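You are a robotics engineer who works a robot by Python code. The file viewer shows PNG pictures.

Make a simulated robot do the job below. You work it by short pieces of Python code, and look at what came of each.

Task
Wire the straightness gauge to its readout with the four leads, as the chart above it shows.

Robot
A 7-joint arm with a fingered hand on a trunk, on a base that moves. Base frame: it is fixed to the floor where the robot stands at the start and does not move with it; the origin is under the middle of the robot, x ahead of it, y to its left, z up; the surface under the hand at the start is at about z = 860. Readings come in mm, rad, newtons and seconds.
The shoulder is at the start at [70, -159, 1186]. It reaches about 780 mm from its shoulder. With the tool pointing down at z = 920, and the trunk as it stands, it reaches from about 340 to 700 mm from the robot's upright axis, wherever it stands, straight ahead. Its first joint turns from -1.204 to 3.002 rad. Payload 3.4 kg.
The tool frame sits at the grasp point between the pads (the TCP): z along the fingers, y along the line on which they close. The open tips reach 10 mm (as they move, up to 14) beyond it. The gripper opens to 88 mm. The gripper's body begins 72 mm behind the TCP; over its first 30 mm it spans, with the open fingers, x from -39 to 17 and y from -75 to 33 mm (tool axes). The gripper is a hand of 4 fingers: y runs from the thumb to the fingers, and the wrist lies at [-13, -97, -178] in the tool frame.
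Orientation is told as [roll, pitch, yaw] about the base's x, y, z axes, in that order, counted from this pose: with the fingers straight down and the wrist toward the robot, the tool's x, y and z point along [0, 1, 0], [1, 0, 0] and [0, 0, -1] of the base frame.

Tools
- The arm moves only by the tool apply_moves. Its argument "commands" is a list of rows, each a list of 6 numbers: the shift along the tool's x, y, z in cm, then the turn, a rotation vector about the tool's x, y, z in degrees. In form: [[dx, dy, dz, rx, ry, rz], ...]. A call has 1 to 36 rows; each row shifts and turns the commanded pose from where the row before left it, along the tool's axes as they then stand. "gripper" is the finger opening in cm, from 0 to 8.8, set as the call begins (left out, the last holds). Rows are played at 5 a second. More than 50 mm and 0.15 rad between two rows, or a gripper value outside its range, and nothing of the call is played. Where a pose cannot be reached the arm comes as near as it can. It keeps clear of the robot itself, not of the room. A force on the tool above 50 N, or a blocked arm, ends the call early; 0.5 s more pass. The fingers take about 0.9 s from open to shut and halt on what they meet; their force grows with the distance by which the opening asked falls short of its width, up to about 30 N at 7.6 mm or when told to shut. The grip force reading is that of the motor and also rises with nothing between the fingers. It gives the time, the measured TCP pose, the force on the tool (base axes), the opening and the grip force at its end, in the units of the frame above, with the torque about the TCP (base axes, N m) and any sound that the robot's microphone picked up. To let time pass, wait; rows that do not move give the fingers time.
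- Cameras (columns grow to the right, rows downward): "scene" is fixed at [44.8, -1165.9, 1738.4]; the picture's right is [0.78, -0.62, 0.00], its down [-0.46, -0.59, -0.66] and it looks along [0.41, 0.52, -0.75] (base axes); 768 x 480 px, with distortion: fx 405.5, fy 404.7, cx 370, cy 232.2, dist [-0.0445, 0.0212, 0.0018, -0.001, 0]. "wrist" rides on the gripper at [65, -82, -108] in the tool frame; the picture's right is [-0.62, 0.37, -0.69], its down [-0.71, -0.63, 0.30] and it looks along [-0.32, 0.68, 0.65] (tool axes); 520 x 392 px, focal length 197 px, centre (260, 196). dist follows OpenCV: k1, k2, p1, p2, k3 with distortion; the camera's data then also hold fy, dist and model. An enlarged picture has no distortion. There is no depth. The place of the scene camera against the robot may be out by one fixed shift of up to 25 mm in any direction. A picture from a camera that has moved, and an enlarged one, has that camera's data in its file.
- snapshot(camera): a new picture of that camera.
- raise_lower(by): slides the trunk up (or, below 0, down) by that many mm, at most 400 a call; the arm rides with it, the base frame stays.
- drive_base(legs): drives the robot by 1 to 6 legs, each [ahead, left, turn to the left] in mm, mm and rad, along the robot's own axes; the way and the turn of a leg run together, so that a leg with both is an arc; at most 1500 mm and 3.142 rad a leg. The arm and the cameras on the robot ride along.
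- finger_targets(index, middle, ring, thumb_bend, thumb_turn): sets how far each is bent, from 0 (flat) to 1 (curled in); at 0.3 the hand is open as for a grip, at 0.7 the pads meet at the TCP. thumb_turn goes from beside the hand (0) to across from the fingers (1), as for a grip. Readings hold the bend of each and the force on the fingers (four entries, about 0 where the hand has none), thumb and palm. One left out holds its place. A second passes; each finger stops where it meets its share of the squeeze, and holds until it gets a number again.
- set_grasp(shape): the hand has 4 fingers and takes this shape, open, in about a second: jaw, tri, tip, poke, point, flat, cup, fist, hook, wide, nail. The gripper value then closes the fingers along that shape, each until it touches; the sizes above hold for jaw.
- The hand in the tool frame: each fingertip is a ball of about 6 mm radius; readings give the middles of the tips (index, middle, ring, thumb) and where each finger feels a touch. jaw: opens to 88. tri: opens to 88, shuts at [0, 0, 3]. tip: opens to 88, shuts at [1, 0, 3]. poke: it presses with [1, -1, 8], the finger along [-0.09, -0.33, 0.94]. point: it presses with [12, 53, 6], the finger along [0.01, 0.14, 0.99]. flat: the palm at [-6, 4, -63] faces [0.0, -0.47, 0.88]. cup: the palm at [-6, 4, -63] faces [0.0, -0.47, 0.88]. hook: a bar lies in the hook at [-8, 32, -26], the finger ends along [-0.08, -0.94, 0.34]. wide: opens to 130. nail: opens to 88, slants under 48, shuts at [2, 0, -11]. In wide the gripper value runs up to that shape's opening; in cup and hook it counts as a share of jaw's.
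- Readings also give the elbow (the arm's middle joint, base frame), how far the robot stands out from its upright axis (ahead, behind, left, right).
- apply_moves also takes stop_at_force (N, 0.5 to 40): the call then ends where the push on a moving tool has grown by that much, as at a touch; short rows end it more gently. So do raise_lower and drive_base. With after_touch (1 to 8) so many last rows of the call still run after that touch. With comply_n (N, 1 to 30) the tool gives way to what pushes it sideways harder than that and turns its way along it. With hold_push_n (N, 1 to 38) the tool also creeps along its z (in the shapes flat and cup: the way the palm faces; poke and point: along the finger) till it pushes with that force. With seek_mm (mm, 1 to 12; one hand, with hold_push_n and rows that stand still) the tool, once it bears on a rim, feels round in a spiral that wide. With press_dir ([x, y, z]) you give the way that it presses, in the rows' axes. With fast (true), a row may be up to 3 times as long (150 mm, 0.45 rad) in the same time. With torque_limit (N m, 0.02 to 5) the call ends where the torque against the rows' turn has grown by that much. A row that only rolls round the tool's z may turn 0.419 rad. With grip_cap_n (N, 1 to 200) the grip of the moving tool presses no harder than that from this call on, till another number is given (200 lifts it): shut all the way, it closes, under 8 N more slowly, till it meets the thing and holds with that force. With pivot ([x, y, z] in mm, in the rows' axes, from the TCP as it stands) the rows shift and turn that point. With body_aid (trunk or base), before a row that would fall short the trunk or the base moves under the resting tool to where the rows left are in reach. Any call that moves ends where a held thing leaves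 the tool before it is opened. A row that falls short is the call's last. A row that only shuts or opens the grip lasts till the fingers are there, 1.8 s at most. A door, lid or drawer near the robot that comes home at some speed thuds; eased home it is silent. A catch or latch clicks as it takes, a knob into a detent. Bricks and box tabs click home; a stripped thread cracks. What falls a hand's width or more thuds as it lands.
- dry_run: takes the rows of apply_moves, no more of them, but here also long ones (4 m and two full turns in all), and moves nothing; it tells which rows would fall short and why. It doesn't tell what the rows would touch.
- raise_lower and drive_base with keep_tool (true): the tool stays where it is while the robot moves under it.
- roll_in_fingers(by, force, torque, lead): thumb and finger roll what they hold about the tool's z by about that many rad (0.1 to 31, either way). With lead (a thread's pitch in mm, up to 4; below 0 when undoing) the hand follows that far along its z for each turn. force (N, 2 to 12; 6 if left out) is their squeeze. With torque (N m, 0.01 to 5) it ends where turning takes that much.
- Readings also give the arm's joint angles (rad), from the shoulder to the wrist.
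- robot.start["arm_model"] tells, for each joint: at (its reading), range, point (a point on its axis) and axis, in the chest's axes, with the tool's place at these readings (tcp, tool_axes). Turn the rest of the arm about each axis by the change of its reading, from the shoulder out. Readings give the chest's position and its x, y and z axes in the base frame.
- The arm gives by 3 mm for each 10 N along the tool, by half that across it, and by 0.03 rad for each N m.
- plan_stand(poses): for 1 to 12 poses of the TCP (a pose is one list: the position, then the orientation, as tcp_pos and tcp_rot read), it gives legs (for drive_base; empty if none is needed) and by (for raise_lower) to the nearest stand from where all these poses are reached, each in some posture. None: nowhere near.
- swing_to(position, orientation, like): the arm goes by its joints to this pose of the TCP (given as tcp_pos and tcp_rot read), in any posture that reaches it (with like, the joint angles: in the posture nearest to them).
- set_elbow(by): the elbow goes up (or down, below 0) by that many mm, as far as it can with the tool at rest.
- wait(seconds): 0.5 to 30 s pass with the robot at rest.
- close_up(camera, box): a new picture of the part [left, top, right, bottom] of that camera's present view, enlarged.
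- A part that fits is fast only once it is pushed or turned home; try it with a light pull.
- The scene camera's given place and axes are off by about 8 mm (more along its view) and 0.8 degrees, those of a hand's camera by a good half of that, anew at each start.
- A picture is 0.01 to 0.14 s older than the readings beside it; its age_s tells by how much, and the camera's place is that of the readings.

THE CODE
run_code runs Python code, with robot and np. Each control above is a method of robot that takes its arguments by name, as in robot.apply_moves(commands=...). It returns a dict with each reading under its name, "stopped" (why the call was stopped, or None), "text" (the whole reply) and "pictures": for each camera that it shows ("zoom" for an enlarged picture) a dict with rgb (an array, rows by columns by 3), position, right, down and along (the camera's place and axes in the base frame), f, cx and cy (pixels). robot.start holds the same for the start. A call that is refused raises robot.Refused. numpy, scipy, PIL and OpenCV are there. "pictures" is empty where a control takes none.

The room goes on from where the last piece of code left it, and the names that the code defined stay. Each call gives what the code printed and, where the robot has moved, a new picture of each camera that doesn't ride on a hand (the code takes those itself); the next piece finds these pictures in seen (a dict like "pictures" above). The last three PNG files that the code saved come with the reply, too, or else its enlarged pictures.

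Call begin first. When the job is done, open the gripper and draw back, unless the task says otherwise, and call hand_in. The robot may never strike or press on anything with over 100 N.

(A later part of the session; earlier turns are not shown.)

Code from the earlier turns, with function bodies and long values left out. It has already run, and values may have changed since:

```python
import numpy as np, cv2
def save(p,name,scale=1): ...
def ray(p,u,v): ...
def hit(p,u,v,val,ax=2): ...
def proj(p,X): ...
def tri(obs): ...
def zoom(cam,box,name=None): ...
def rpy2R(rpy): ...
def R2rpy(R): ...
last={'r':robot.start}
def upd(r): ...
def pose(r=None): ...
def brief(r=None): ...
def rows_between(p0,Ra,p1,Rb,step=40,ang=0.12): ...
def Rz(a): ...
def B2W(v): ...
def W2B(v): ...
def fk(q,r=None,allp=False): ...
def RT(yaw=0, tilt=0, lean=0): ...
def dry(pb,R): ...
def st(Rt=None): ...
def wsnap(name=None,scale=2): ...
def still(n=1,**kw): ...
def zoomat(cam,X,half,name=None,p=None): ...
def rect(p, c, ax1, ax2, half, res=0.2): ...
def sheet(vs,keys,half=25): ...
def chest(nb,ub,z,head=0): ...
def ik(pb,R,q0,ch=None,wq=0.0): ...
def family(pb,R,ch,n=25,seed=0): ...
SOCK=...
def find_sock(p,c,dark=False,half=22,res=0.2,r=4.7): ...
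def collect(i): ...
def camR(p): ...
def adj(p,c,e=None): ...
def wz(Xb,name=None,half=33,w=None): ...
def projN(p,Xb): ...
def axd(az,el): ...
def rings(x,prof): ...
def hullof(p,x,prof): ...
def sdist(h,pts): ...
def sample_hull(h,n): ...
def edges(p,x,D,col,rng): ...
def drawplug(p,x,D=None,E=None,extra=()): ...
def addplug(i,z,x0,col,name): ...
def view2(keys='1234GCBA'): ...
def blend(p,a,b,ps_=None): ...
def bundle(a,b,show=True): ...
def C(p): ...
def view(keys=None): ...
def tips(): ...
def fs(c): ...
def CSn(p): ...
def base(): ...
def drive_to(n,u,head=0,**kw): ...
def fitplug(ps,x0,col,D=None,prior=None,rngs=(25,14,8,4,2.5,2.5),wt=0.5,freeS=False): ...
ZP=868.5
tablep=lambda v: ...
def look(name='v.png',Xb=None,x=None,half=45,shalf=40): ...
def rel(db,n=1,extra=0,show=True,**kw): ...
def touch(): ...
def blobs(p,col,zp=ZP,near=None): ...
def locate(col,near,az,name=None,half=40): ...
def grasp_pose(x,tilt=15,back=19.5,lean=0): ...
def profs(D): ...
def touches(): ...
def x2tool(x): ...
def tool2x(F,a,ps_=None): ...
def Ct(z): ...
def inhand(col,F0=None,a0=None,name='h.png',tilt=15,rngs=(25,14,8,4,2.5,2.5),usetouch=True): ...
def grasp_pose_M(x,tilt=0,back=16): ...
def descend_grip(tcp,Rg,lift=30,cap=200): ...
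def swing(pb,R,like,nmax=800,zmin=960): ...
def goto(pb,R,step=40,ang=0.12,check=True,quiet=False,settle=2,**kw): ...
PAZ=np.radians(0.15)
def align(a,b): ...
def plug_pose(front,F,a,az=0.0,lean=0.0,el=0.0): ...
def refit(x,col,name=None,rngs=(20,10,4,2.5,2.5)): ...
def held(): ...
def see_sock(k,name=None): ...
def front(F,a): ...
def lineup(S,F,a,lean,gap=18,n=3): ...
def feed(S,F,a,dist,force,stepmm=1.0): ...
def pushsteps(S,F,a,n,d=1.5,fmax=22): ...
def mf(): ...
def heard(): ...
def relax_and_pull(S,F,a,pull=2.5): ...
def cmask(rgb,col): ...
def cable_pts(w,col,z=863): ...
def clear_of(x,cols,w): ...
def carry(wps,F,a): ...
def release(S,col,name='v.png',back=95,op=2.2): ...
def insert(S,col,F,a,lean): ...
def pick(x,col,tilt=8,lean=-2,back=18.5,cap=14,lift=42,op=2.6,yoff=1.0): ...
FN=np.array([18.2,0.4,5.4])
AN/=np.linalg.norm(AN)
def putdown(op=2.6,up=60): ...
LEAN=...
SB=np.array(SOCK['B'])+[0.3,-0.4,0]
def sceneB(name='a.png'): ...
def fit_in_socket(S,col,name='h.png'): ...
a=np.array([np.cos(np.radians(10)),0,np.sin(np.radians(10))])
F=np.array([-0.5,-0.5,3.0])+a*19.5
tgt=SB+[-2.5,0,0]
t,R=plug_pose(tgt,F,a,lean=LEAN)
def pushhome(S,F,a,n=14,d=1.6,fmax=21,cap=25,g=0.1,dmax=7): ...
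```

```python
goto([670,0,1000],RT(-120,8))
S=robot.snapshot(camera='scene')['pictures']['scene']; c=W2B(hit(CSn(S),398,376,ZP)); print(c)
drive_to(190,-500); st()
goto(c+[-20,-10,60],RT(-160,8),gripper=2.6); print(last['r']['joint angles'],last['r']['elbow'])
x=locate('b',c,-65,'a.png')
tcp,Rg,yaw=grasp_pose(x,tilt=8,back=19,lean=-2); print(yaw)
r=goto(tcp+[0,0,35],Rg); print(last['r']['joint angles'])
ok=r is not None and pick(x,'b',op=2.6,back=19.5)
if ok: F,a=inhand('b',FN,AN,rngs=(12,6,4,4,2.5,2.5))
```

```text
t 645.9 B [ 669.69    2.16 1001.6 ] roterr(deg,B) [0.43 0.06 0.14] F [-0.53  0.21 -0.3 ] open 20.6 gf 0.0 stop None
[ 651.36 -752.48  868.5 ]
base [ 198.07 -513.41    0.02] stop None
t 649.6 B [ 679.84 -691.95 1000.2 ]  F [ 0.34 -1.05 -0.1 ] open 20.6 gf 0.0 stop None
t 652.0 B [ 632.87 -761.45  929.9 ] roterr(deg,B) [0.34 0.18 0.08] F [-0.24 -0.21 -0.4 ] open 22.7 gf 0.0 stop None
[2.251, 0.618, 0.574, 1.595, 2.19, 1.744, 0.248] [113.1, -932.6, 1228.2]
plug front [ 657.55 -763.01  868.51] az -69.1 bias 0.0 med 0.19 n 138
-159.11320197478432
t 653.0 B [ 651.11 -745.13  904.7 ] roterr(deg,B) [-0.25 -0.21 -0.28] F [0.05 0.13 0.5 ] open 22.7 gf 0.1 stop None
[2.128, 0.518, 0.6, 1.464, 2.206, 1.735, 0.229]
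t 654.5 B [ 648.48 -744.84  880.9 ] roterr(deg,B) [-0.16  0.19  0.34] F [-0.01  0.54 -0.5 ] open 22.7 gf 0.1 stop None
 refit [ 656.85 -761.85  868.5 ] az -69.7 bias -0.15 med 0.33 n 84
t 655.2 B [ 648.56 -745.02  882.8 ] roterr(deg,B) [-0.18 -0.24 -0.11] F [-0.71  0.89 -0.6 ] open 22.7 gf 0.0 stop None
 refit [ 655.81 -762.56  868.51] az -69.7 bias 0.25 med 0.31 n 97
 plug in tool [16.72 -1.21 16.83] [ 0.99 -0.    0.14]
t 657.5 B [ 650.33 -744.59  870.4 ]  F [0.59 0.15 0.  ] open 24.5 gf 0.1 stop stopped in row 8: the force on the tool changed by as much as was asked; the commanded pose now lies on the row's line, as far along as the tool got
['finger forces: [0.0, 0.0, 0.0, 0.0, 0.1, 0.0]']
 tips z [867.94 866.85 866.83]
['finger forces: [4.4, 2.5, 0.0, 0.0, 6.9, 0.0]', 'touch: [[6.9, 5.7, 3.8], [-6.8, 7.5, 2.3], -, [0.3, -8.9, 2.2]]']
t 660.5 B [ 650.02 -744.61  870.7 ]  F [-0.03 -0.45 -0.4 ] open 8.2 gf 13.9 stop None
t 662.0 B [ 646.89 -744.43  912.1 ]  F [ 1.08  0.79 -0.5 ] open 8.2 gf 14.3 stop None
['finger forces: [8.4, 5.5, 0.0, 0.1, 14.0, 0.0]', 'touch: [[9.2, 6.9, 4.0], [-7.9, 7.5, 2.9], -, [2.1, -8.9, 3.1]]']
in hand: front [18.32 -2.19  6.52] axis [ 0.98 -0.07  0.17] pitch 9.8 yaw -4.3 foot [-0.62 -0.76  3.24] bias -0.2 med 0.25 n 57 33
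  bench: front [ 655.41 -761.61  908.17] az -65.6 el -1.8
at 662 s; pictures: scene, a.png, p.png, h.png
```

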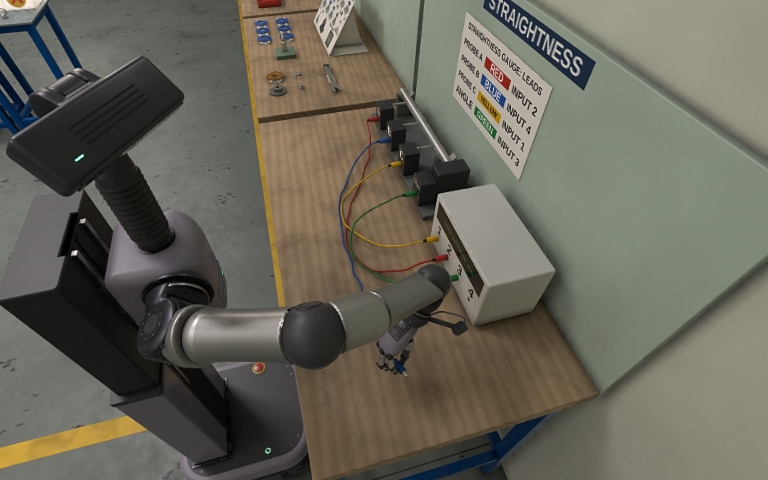

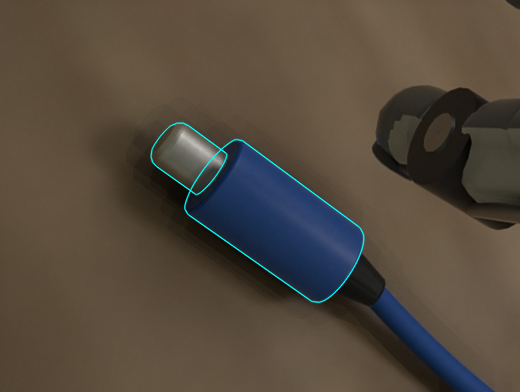

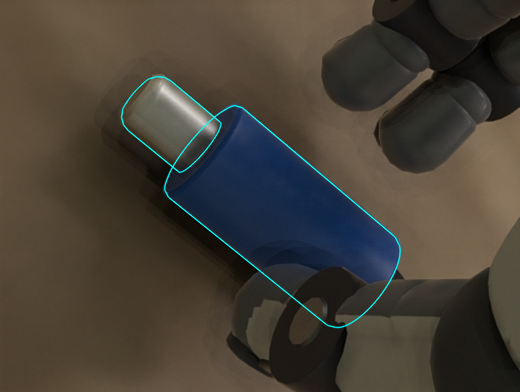

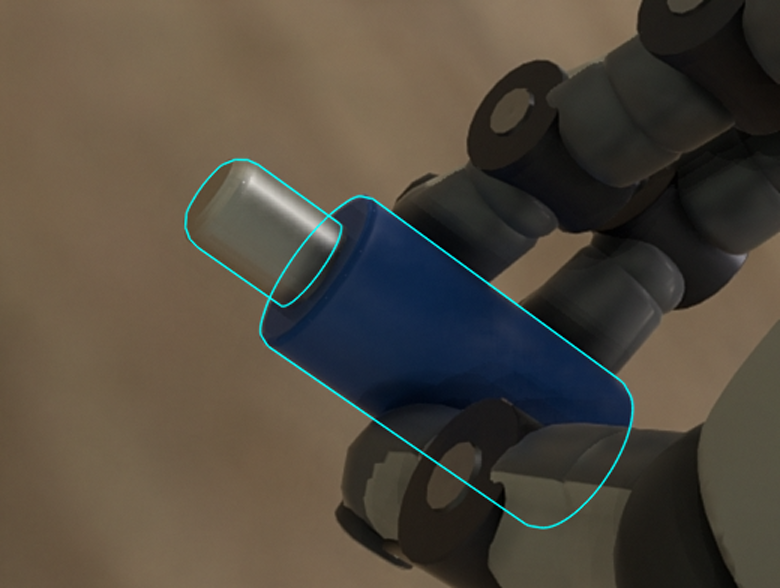

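```python
LEAN=15
ok=carry([([705,-685,918],-30,6),(np.array(SOCK['4'])-[95,0,0],0,LEAN)],F,a)
if ok:
    see_sock('4','a.png'); F,a=inhand('b',F,a,rngs=(10,6,4,2.5,2.5))
    print(dry(*plug_pose(np.array(SOCK['4'])+[10,0,0],F,a,lean=LEAN)))
```

```text
t 664.3 B [ 689.4 -676.2  921.3] roterr(deg,B) [-0.01  0.03 -0.13] F [ 0.54 -0.75  0.8 ] open 8.1 gf 14.2 stop None
t 666.3 B [ 743.23 -635.32  915.3 ] roterr(deg,B) [-0.01 -0.1  -0.13] F [-0.13  0.05 -0.9 ] open 7.4 gf 14.3 stop None
['finger forces: [8.7, 5.7, 0.0, 0.1, 14.4, 0.1]', 'touch: [[7.6, 6.3, 4.2], [-7.9, 7.0, 2.6], -, [0.2, -8.8, 2.5]]']
[2.136, 0.443, 0.798, 1.574, 1.789, 1.375, -0.504]
socket 4 score 0.99 on panel [0.  0.8 0. ] at known z [0.  0.8 0. ] r 5.1
in hand: front [18.12 -1.78  6.29] axis [ 0.98 -0.05  0.17] pitch 9.9 yaw -3.1 foot [-0.57 -0.76  3.01] bias -0.44 med 0.21 n 67 23
  bench: front [ 762.24 -634.15  912.42] az -1.1 el -0.3
every row is in reach
fingertips at the last pose, as now bent (base frame): [[531.0, -932.0, 907.0], [517.0, -926.0, 905.0], [497.0, -916.0, 962.0], [534.0, -909.0, 913.0]]
at 666 s; pictures: scene, a.png, h.png
```

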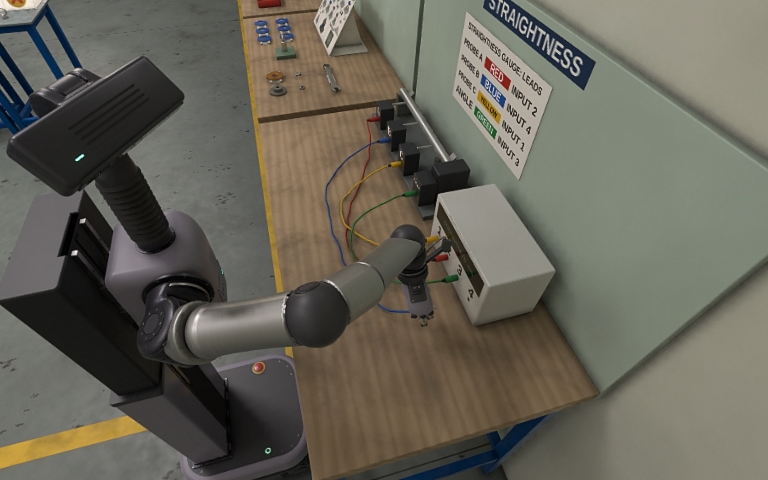

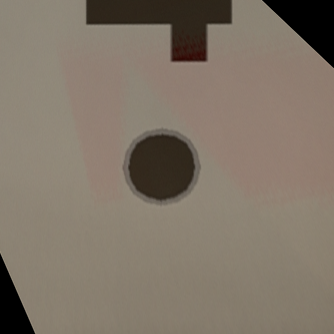

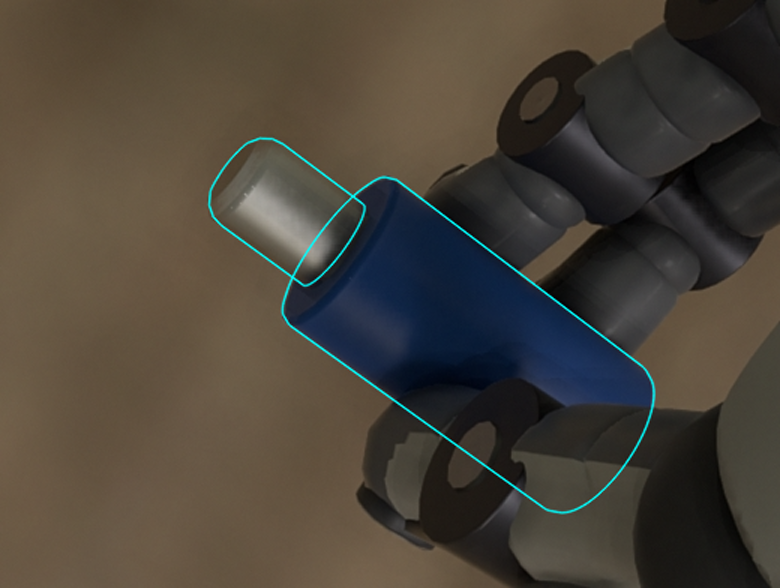

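```python
S4=np.array(SOCK['4'])+[0,0.4,0]
print(insert(S4,'b',F,a,LEAN))
```

```text
t 667.7 B [ 787.26 -636.2   911.4 ] roterr(deg,B) [ 0.04  0.12 -0.09] F [0.34 0.47 0.5 ] open 7.4 gf 14.5 stop None
in hand: front [18.26 -1.77  6.32] axis [ 0.98 -0.04  0.18] pitch 10.5 yaw -2.6 foot [-0.57 -0.91  2.81] bias -0.48 med 0.23 n 66 16
  bench: front [ 806.4  -634.67  908.59] az -0.3 el -0.8
 err [-2.45  0.99 -0.6 ] az,el [ 0.38 -0.15]
 err [-1.31  0.37 -1.58] az,el [ 0.45 -0.2 ]
 err [-0.8  -0.83  0.22] az,el [ 0.45 -0.2 ]
front-socket [-6.76 -1.47 -0.32] F [-1.6   0.18 -0.9 ] open 7.4 stop stopped in row 15: the force on the tool changed by as much as was asked; the commanded pose now lies on the row's line, as far along as the tool got
['finger forces: [9.3, 5.7, 0.0, 0.0, 14.2, 0.0]', 'touch: [[6.4, 7.3, 3.9], [-6.5, 8.4, 3.0], -, [0.1, -8.8, 3.0]]']
[]
gripped [-1.3  -0.83 -0.92]
0 front [-6.02 -1.91 -1.54] F [-3.45 -1.78 -1.4 ] open 5.2 [[7.6, 6.5, 4.6], [-7.0, 8.3, 3.0], None, [0.2, -7.7, 3.0]] [] None
1 front [-4.09 -0.29 -1.1 ] F [-3.83 -1.21 -0.53] open 6.0 [[5.7, 6.8, 4.1], [-10.1, 8.0, 3.0], None, [-0.2, -8.0, 3.2]] [] None
2 front [-3.32 -0.03 -0.  ] F [-3.98  0.49  0.25] open 5.9 [[5.9, 7.1, 3.8], [-10.2, 7.4, 2.9], None, [-0.9, -9.2, 3.3]] [] None
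3 front [-3.52  0.39 -1.1 ] F [-6.16  0.1   0.53] open 5.9 [[5.4, 6.7, 4.0], [-10.2, 8.3, 3.4], None, [-0.9, -8.2, 3.0]] [] None
4 front [-1.02 -0.35 -0.14] F [-7.74  0.29  0.47] open 5.9 [[5.0, 6.9, 4.2], [-10.3, 8.2, 2.9], None, [-2.5, -7.4, 3.4]] [] None
5 front [-0.35 -1.9  -0.08] F [-10.01  -0.46   0.01] open 5.9 [[4.9, 6.4, 4.2], [-10.4, 8.4, 3.3], None, [-1.9, -7.7, 3.2]] [] None
6 front [ 0.23 -2.02 -0.07] F [-11.37  -0.72  -0.04] open 5.9 [[5.8, 6.7, 4.1], [-9.8, 7.5, 2.9], None, [-2.0, -8.2, 3.6]] [] None
7 front [ 3.23 -1.43 -1.54] F [-9.24 -0.44  0.42] open 4.8 [[4.8, 6.9, 4.2], [-3.6, 8.2, 2.9], None, [-2.4, -10.0, 2.5]] ['heard: snap'] None
  pull: front [ 3.03 -1.2  -1.42] F [-5.3  -0.64  0.57] []
  pull: front [ 0.49 -1.6  -1.14] F [-3.87 -1.36 -1.05] []
  pull: front [-0.88 -1.17  0.16] F [-0.78  0.08 -0.32] []
  pull: front [-1.42 -1.19  0.2 ] F [1.33 1.24 0.23] []
  pull: front [-1.15 -0.53  0.1 ] F [2.21 0.73 0.28] []
  pull: front [-1.73 -0.47  0.2 ] F [3.86 0.96 0.06] []
t 691.7 B [ 835.7  -637.47  911.5 ]  F [-0.39  0.92  0.1 ] open 21.7 gf 0.1 stop None
['finger forces: [0.0, 0.0, 0.0, 0.0, 0.0, 0.1]']
[]
t 693.5 B [ 831.61 -636.83  941.6 ]  F [-0.41 -0.07 -0.5 ] open 21.7 gf 0.1 stop None
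['finger forces: [0.1, 0.0, 0.1, 0.0, 0.0, 0.0]']
t 694.7 B [ 736.98 -638.76  949.7 ]  F [-0.01 -0.22  0.6 ] open 21.7 gf 0.2 stop None
seated: front-socket [-0.46 -0.66 -0.06] az,el [-0.74  0.34] med 0.31 136
True
at 695 s; pictures: scene, h.png, v.png
```

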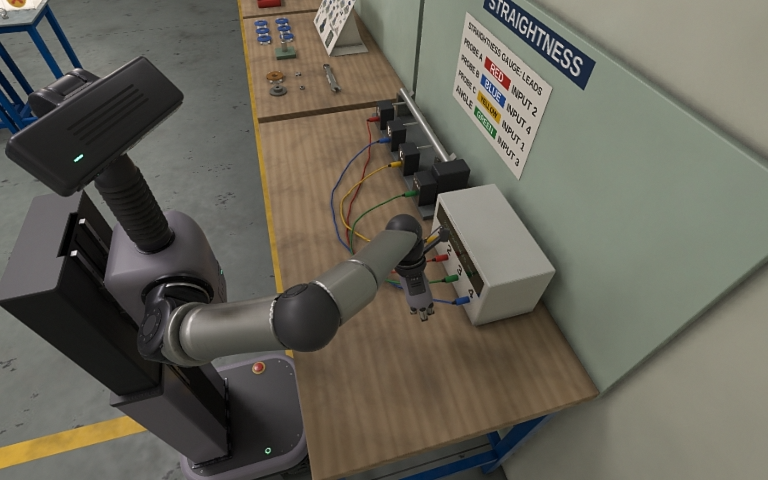

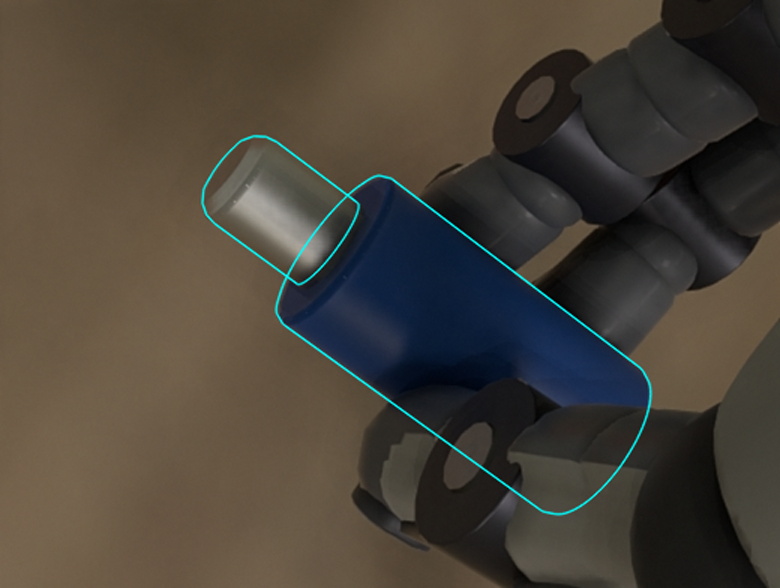

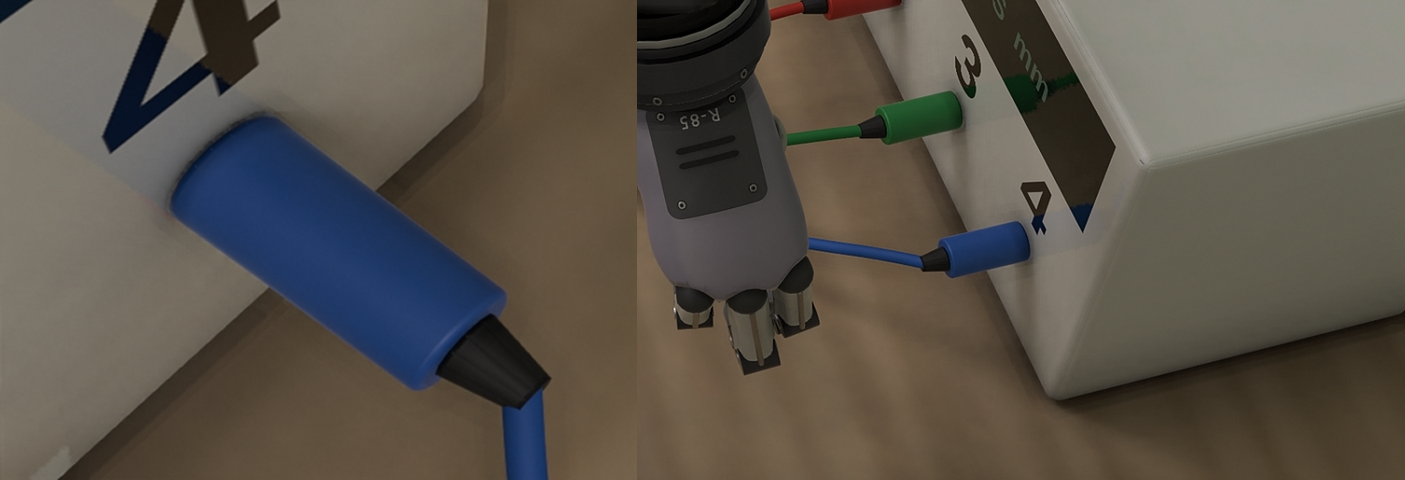

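```python
goto([680,-620,1060],RT(-60,8))
w=wsnap('w.png')
drive_to(-80,-450)
still(4,gripper=8.8); r=upd(robot.wait(seconds=5)); st(); print(heard())
za=zoom('scene',[350,95,480,215],'a.png'); zb=zoom('scene',[400,210,540,325],'b.png')
zc_=zoom('scene',[300,100,560,335],'c.png')
for k,col,z in [('A','r',za),('B','b',za),('C','y',za),('G','g',za),('1','y',zb),('2','r',zb),('3','g',zb),('4','b',zb)]:
    S_=np.array(SOCK[k]); x,_,E,m=fitplug([CSn(z)],[*S_,PAZ,0],col,rngs=(8,4,2.5),wt=0,freeS=True,prior=lambda v:np.array([(v[2]-S_[2])*5,v[4]*100,v[3]*100]))
    print(k,col,x[:3]-S_,round(m,2),len(E[0][0]))
```

```text
t 696.4 B [ 680.96 -618.33 1059.4 ] roterr(deg,B) [-0.07  0.   -0.28] F [-0.73 -0.32 -0.8 ] open 21.7 gf 0.0 stop None
base [ -78.75 -453.36   -0.  ] stop None
t 709.6 B [ 402.3  -568.43 1059.8 ]  F [-0.46  0.56  0.1 ] open 81.8 gf 0.0 stop None
[]
A r [ 0.68 -2.3   0.  ] 0.26 138
B b [ 1.17 -2.39  0.  ] 0.29 137
C y [-0.72 -1.98 -0.  ] 0.22 139
G g [ 2.21  0.11 -0.  ] 0.28 135
1 y [-0.23  0.31  0.  ] 0.21 146
2 r [0.17 0.36 0.  ] 0.21 145
3 g [-0.03  0.22  0.  ] 0.23 146
4 b [0.61 0.23 0.  ] 0.22 144
at 711 s; pictures: scene, a.png, b.png, c.png
```

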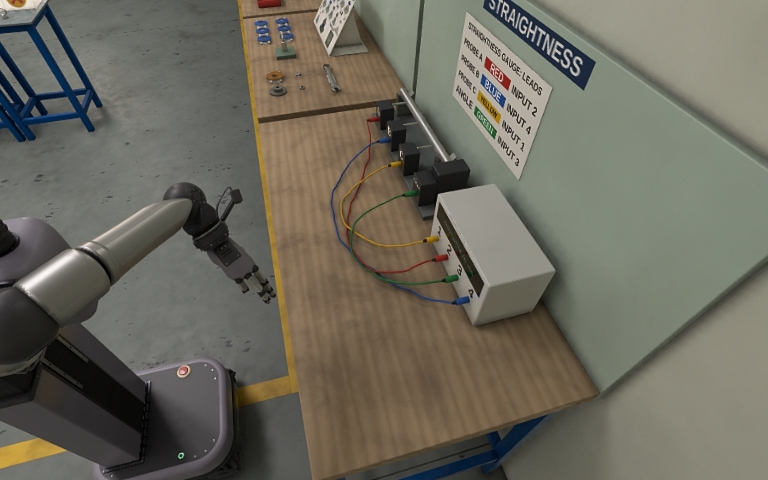

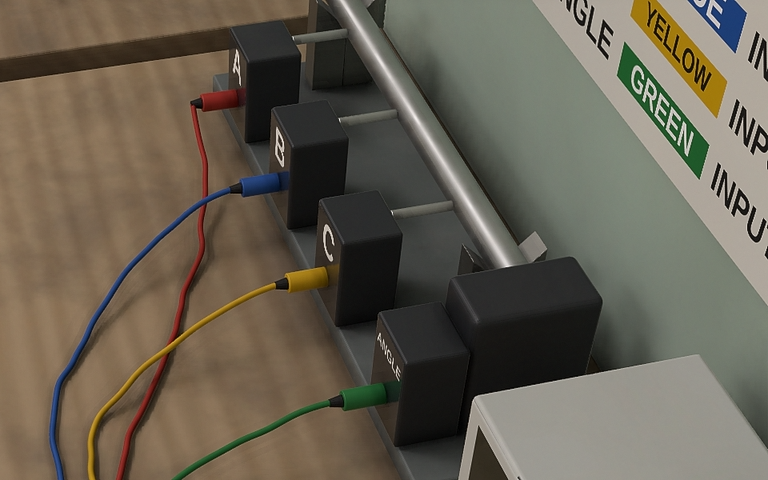

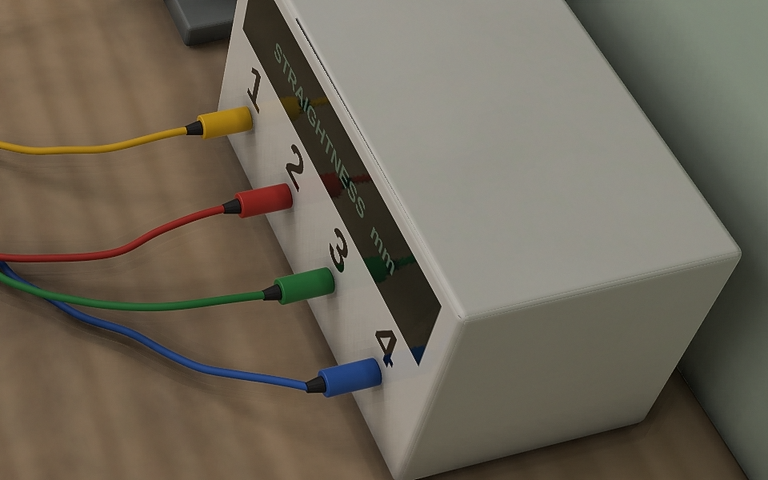

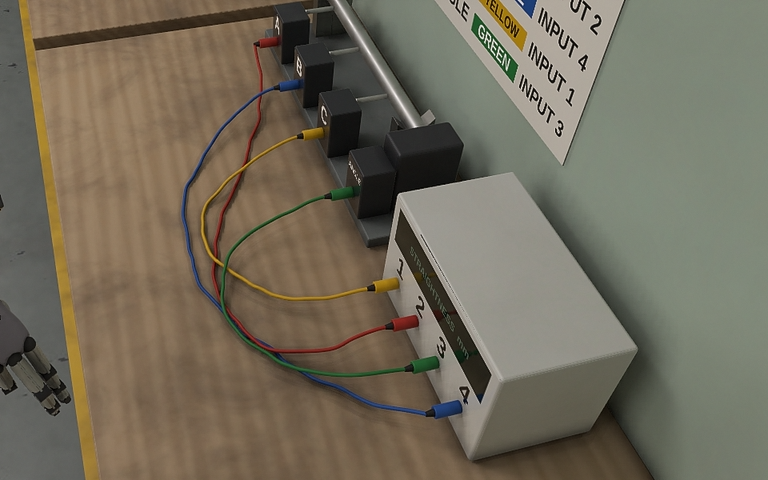

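Request:
hand_in()

```text
Handed in.
```

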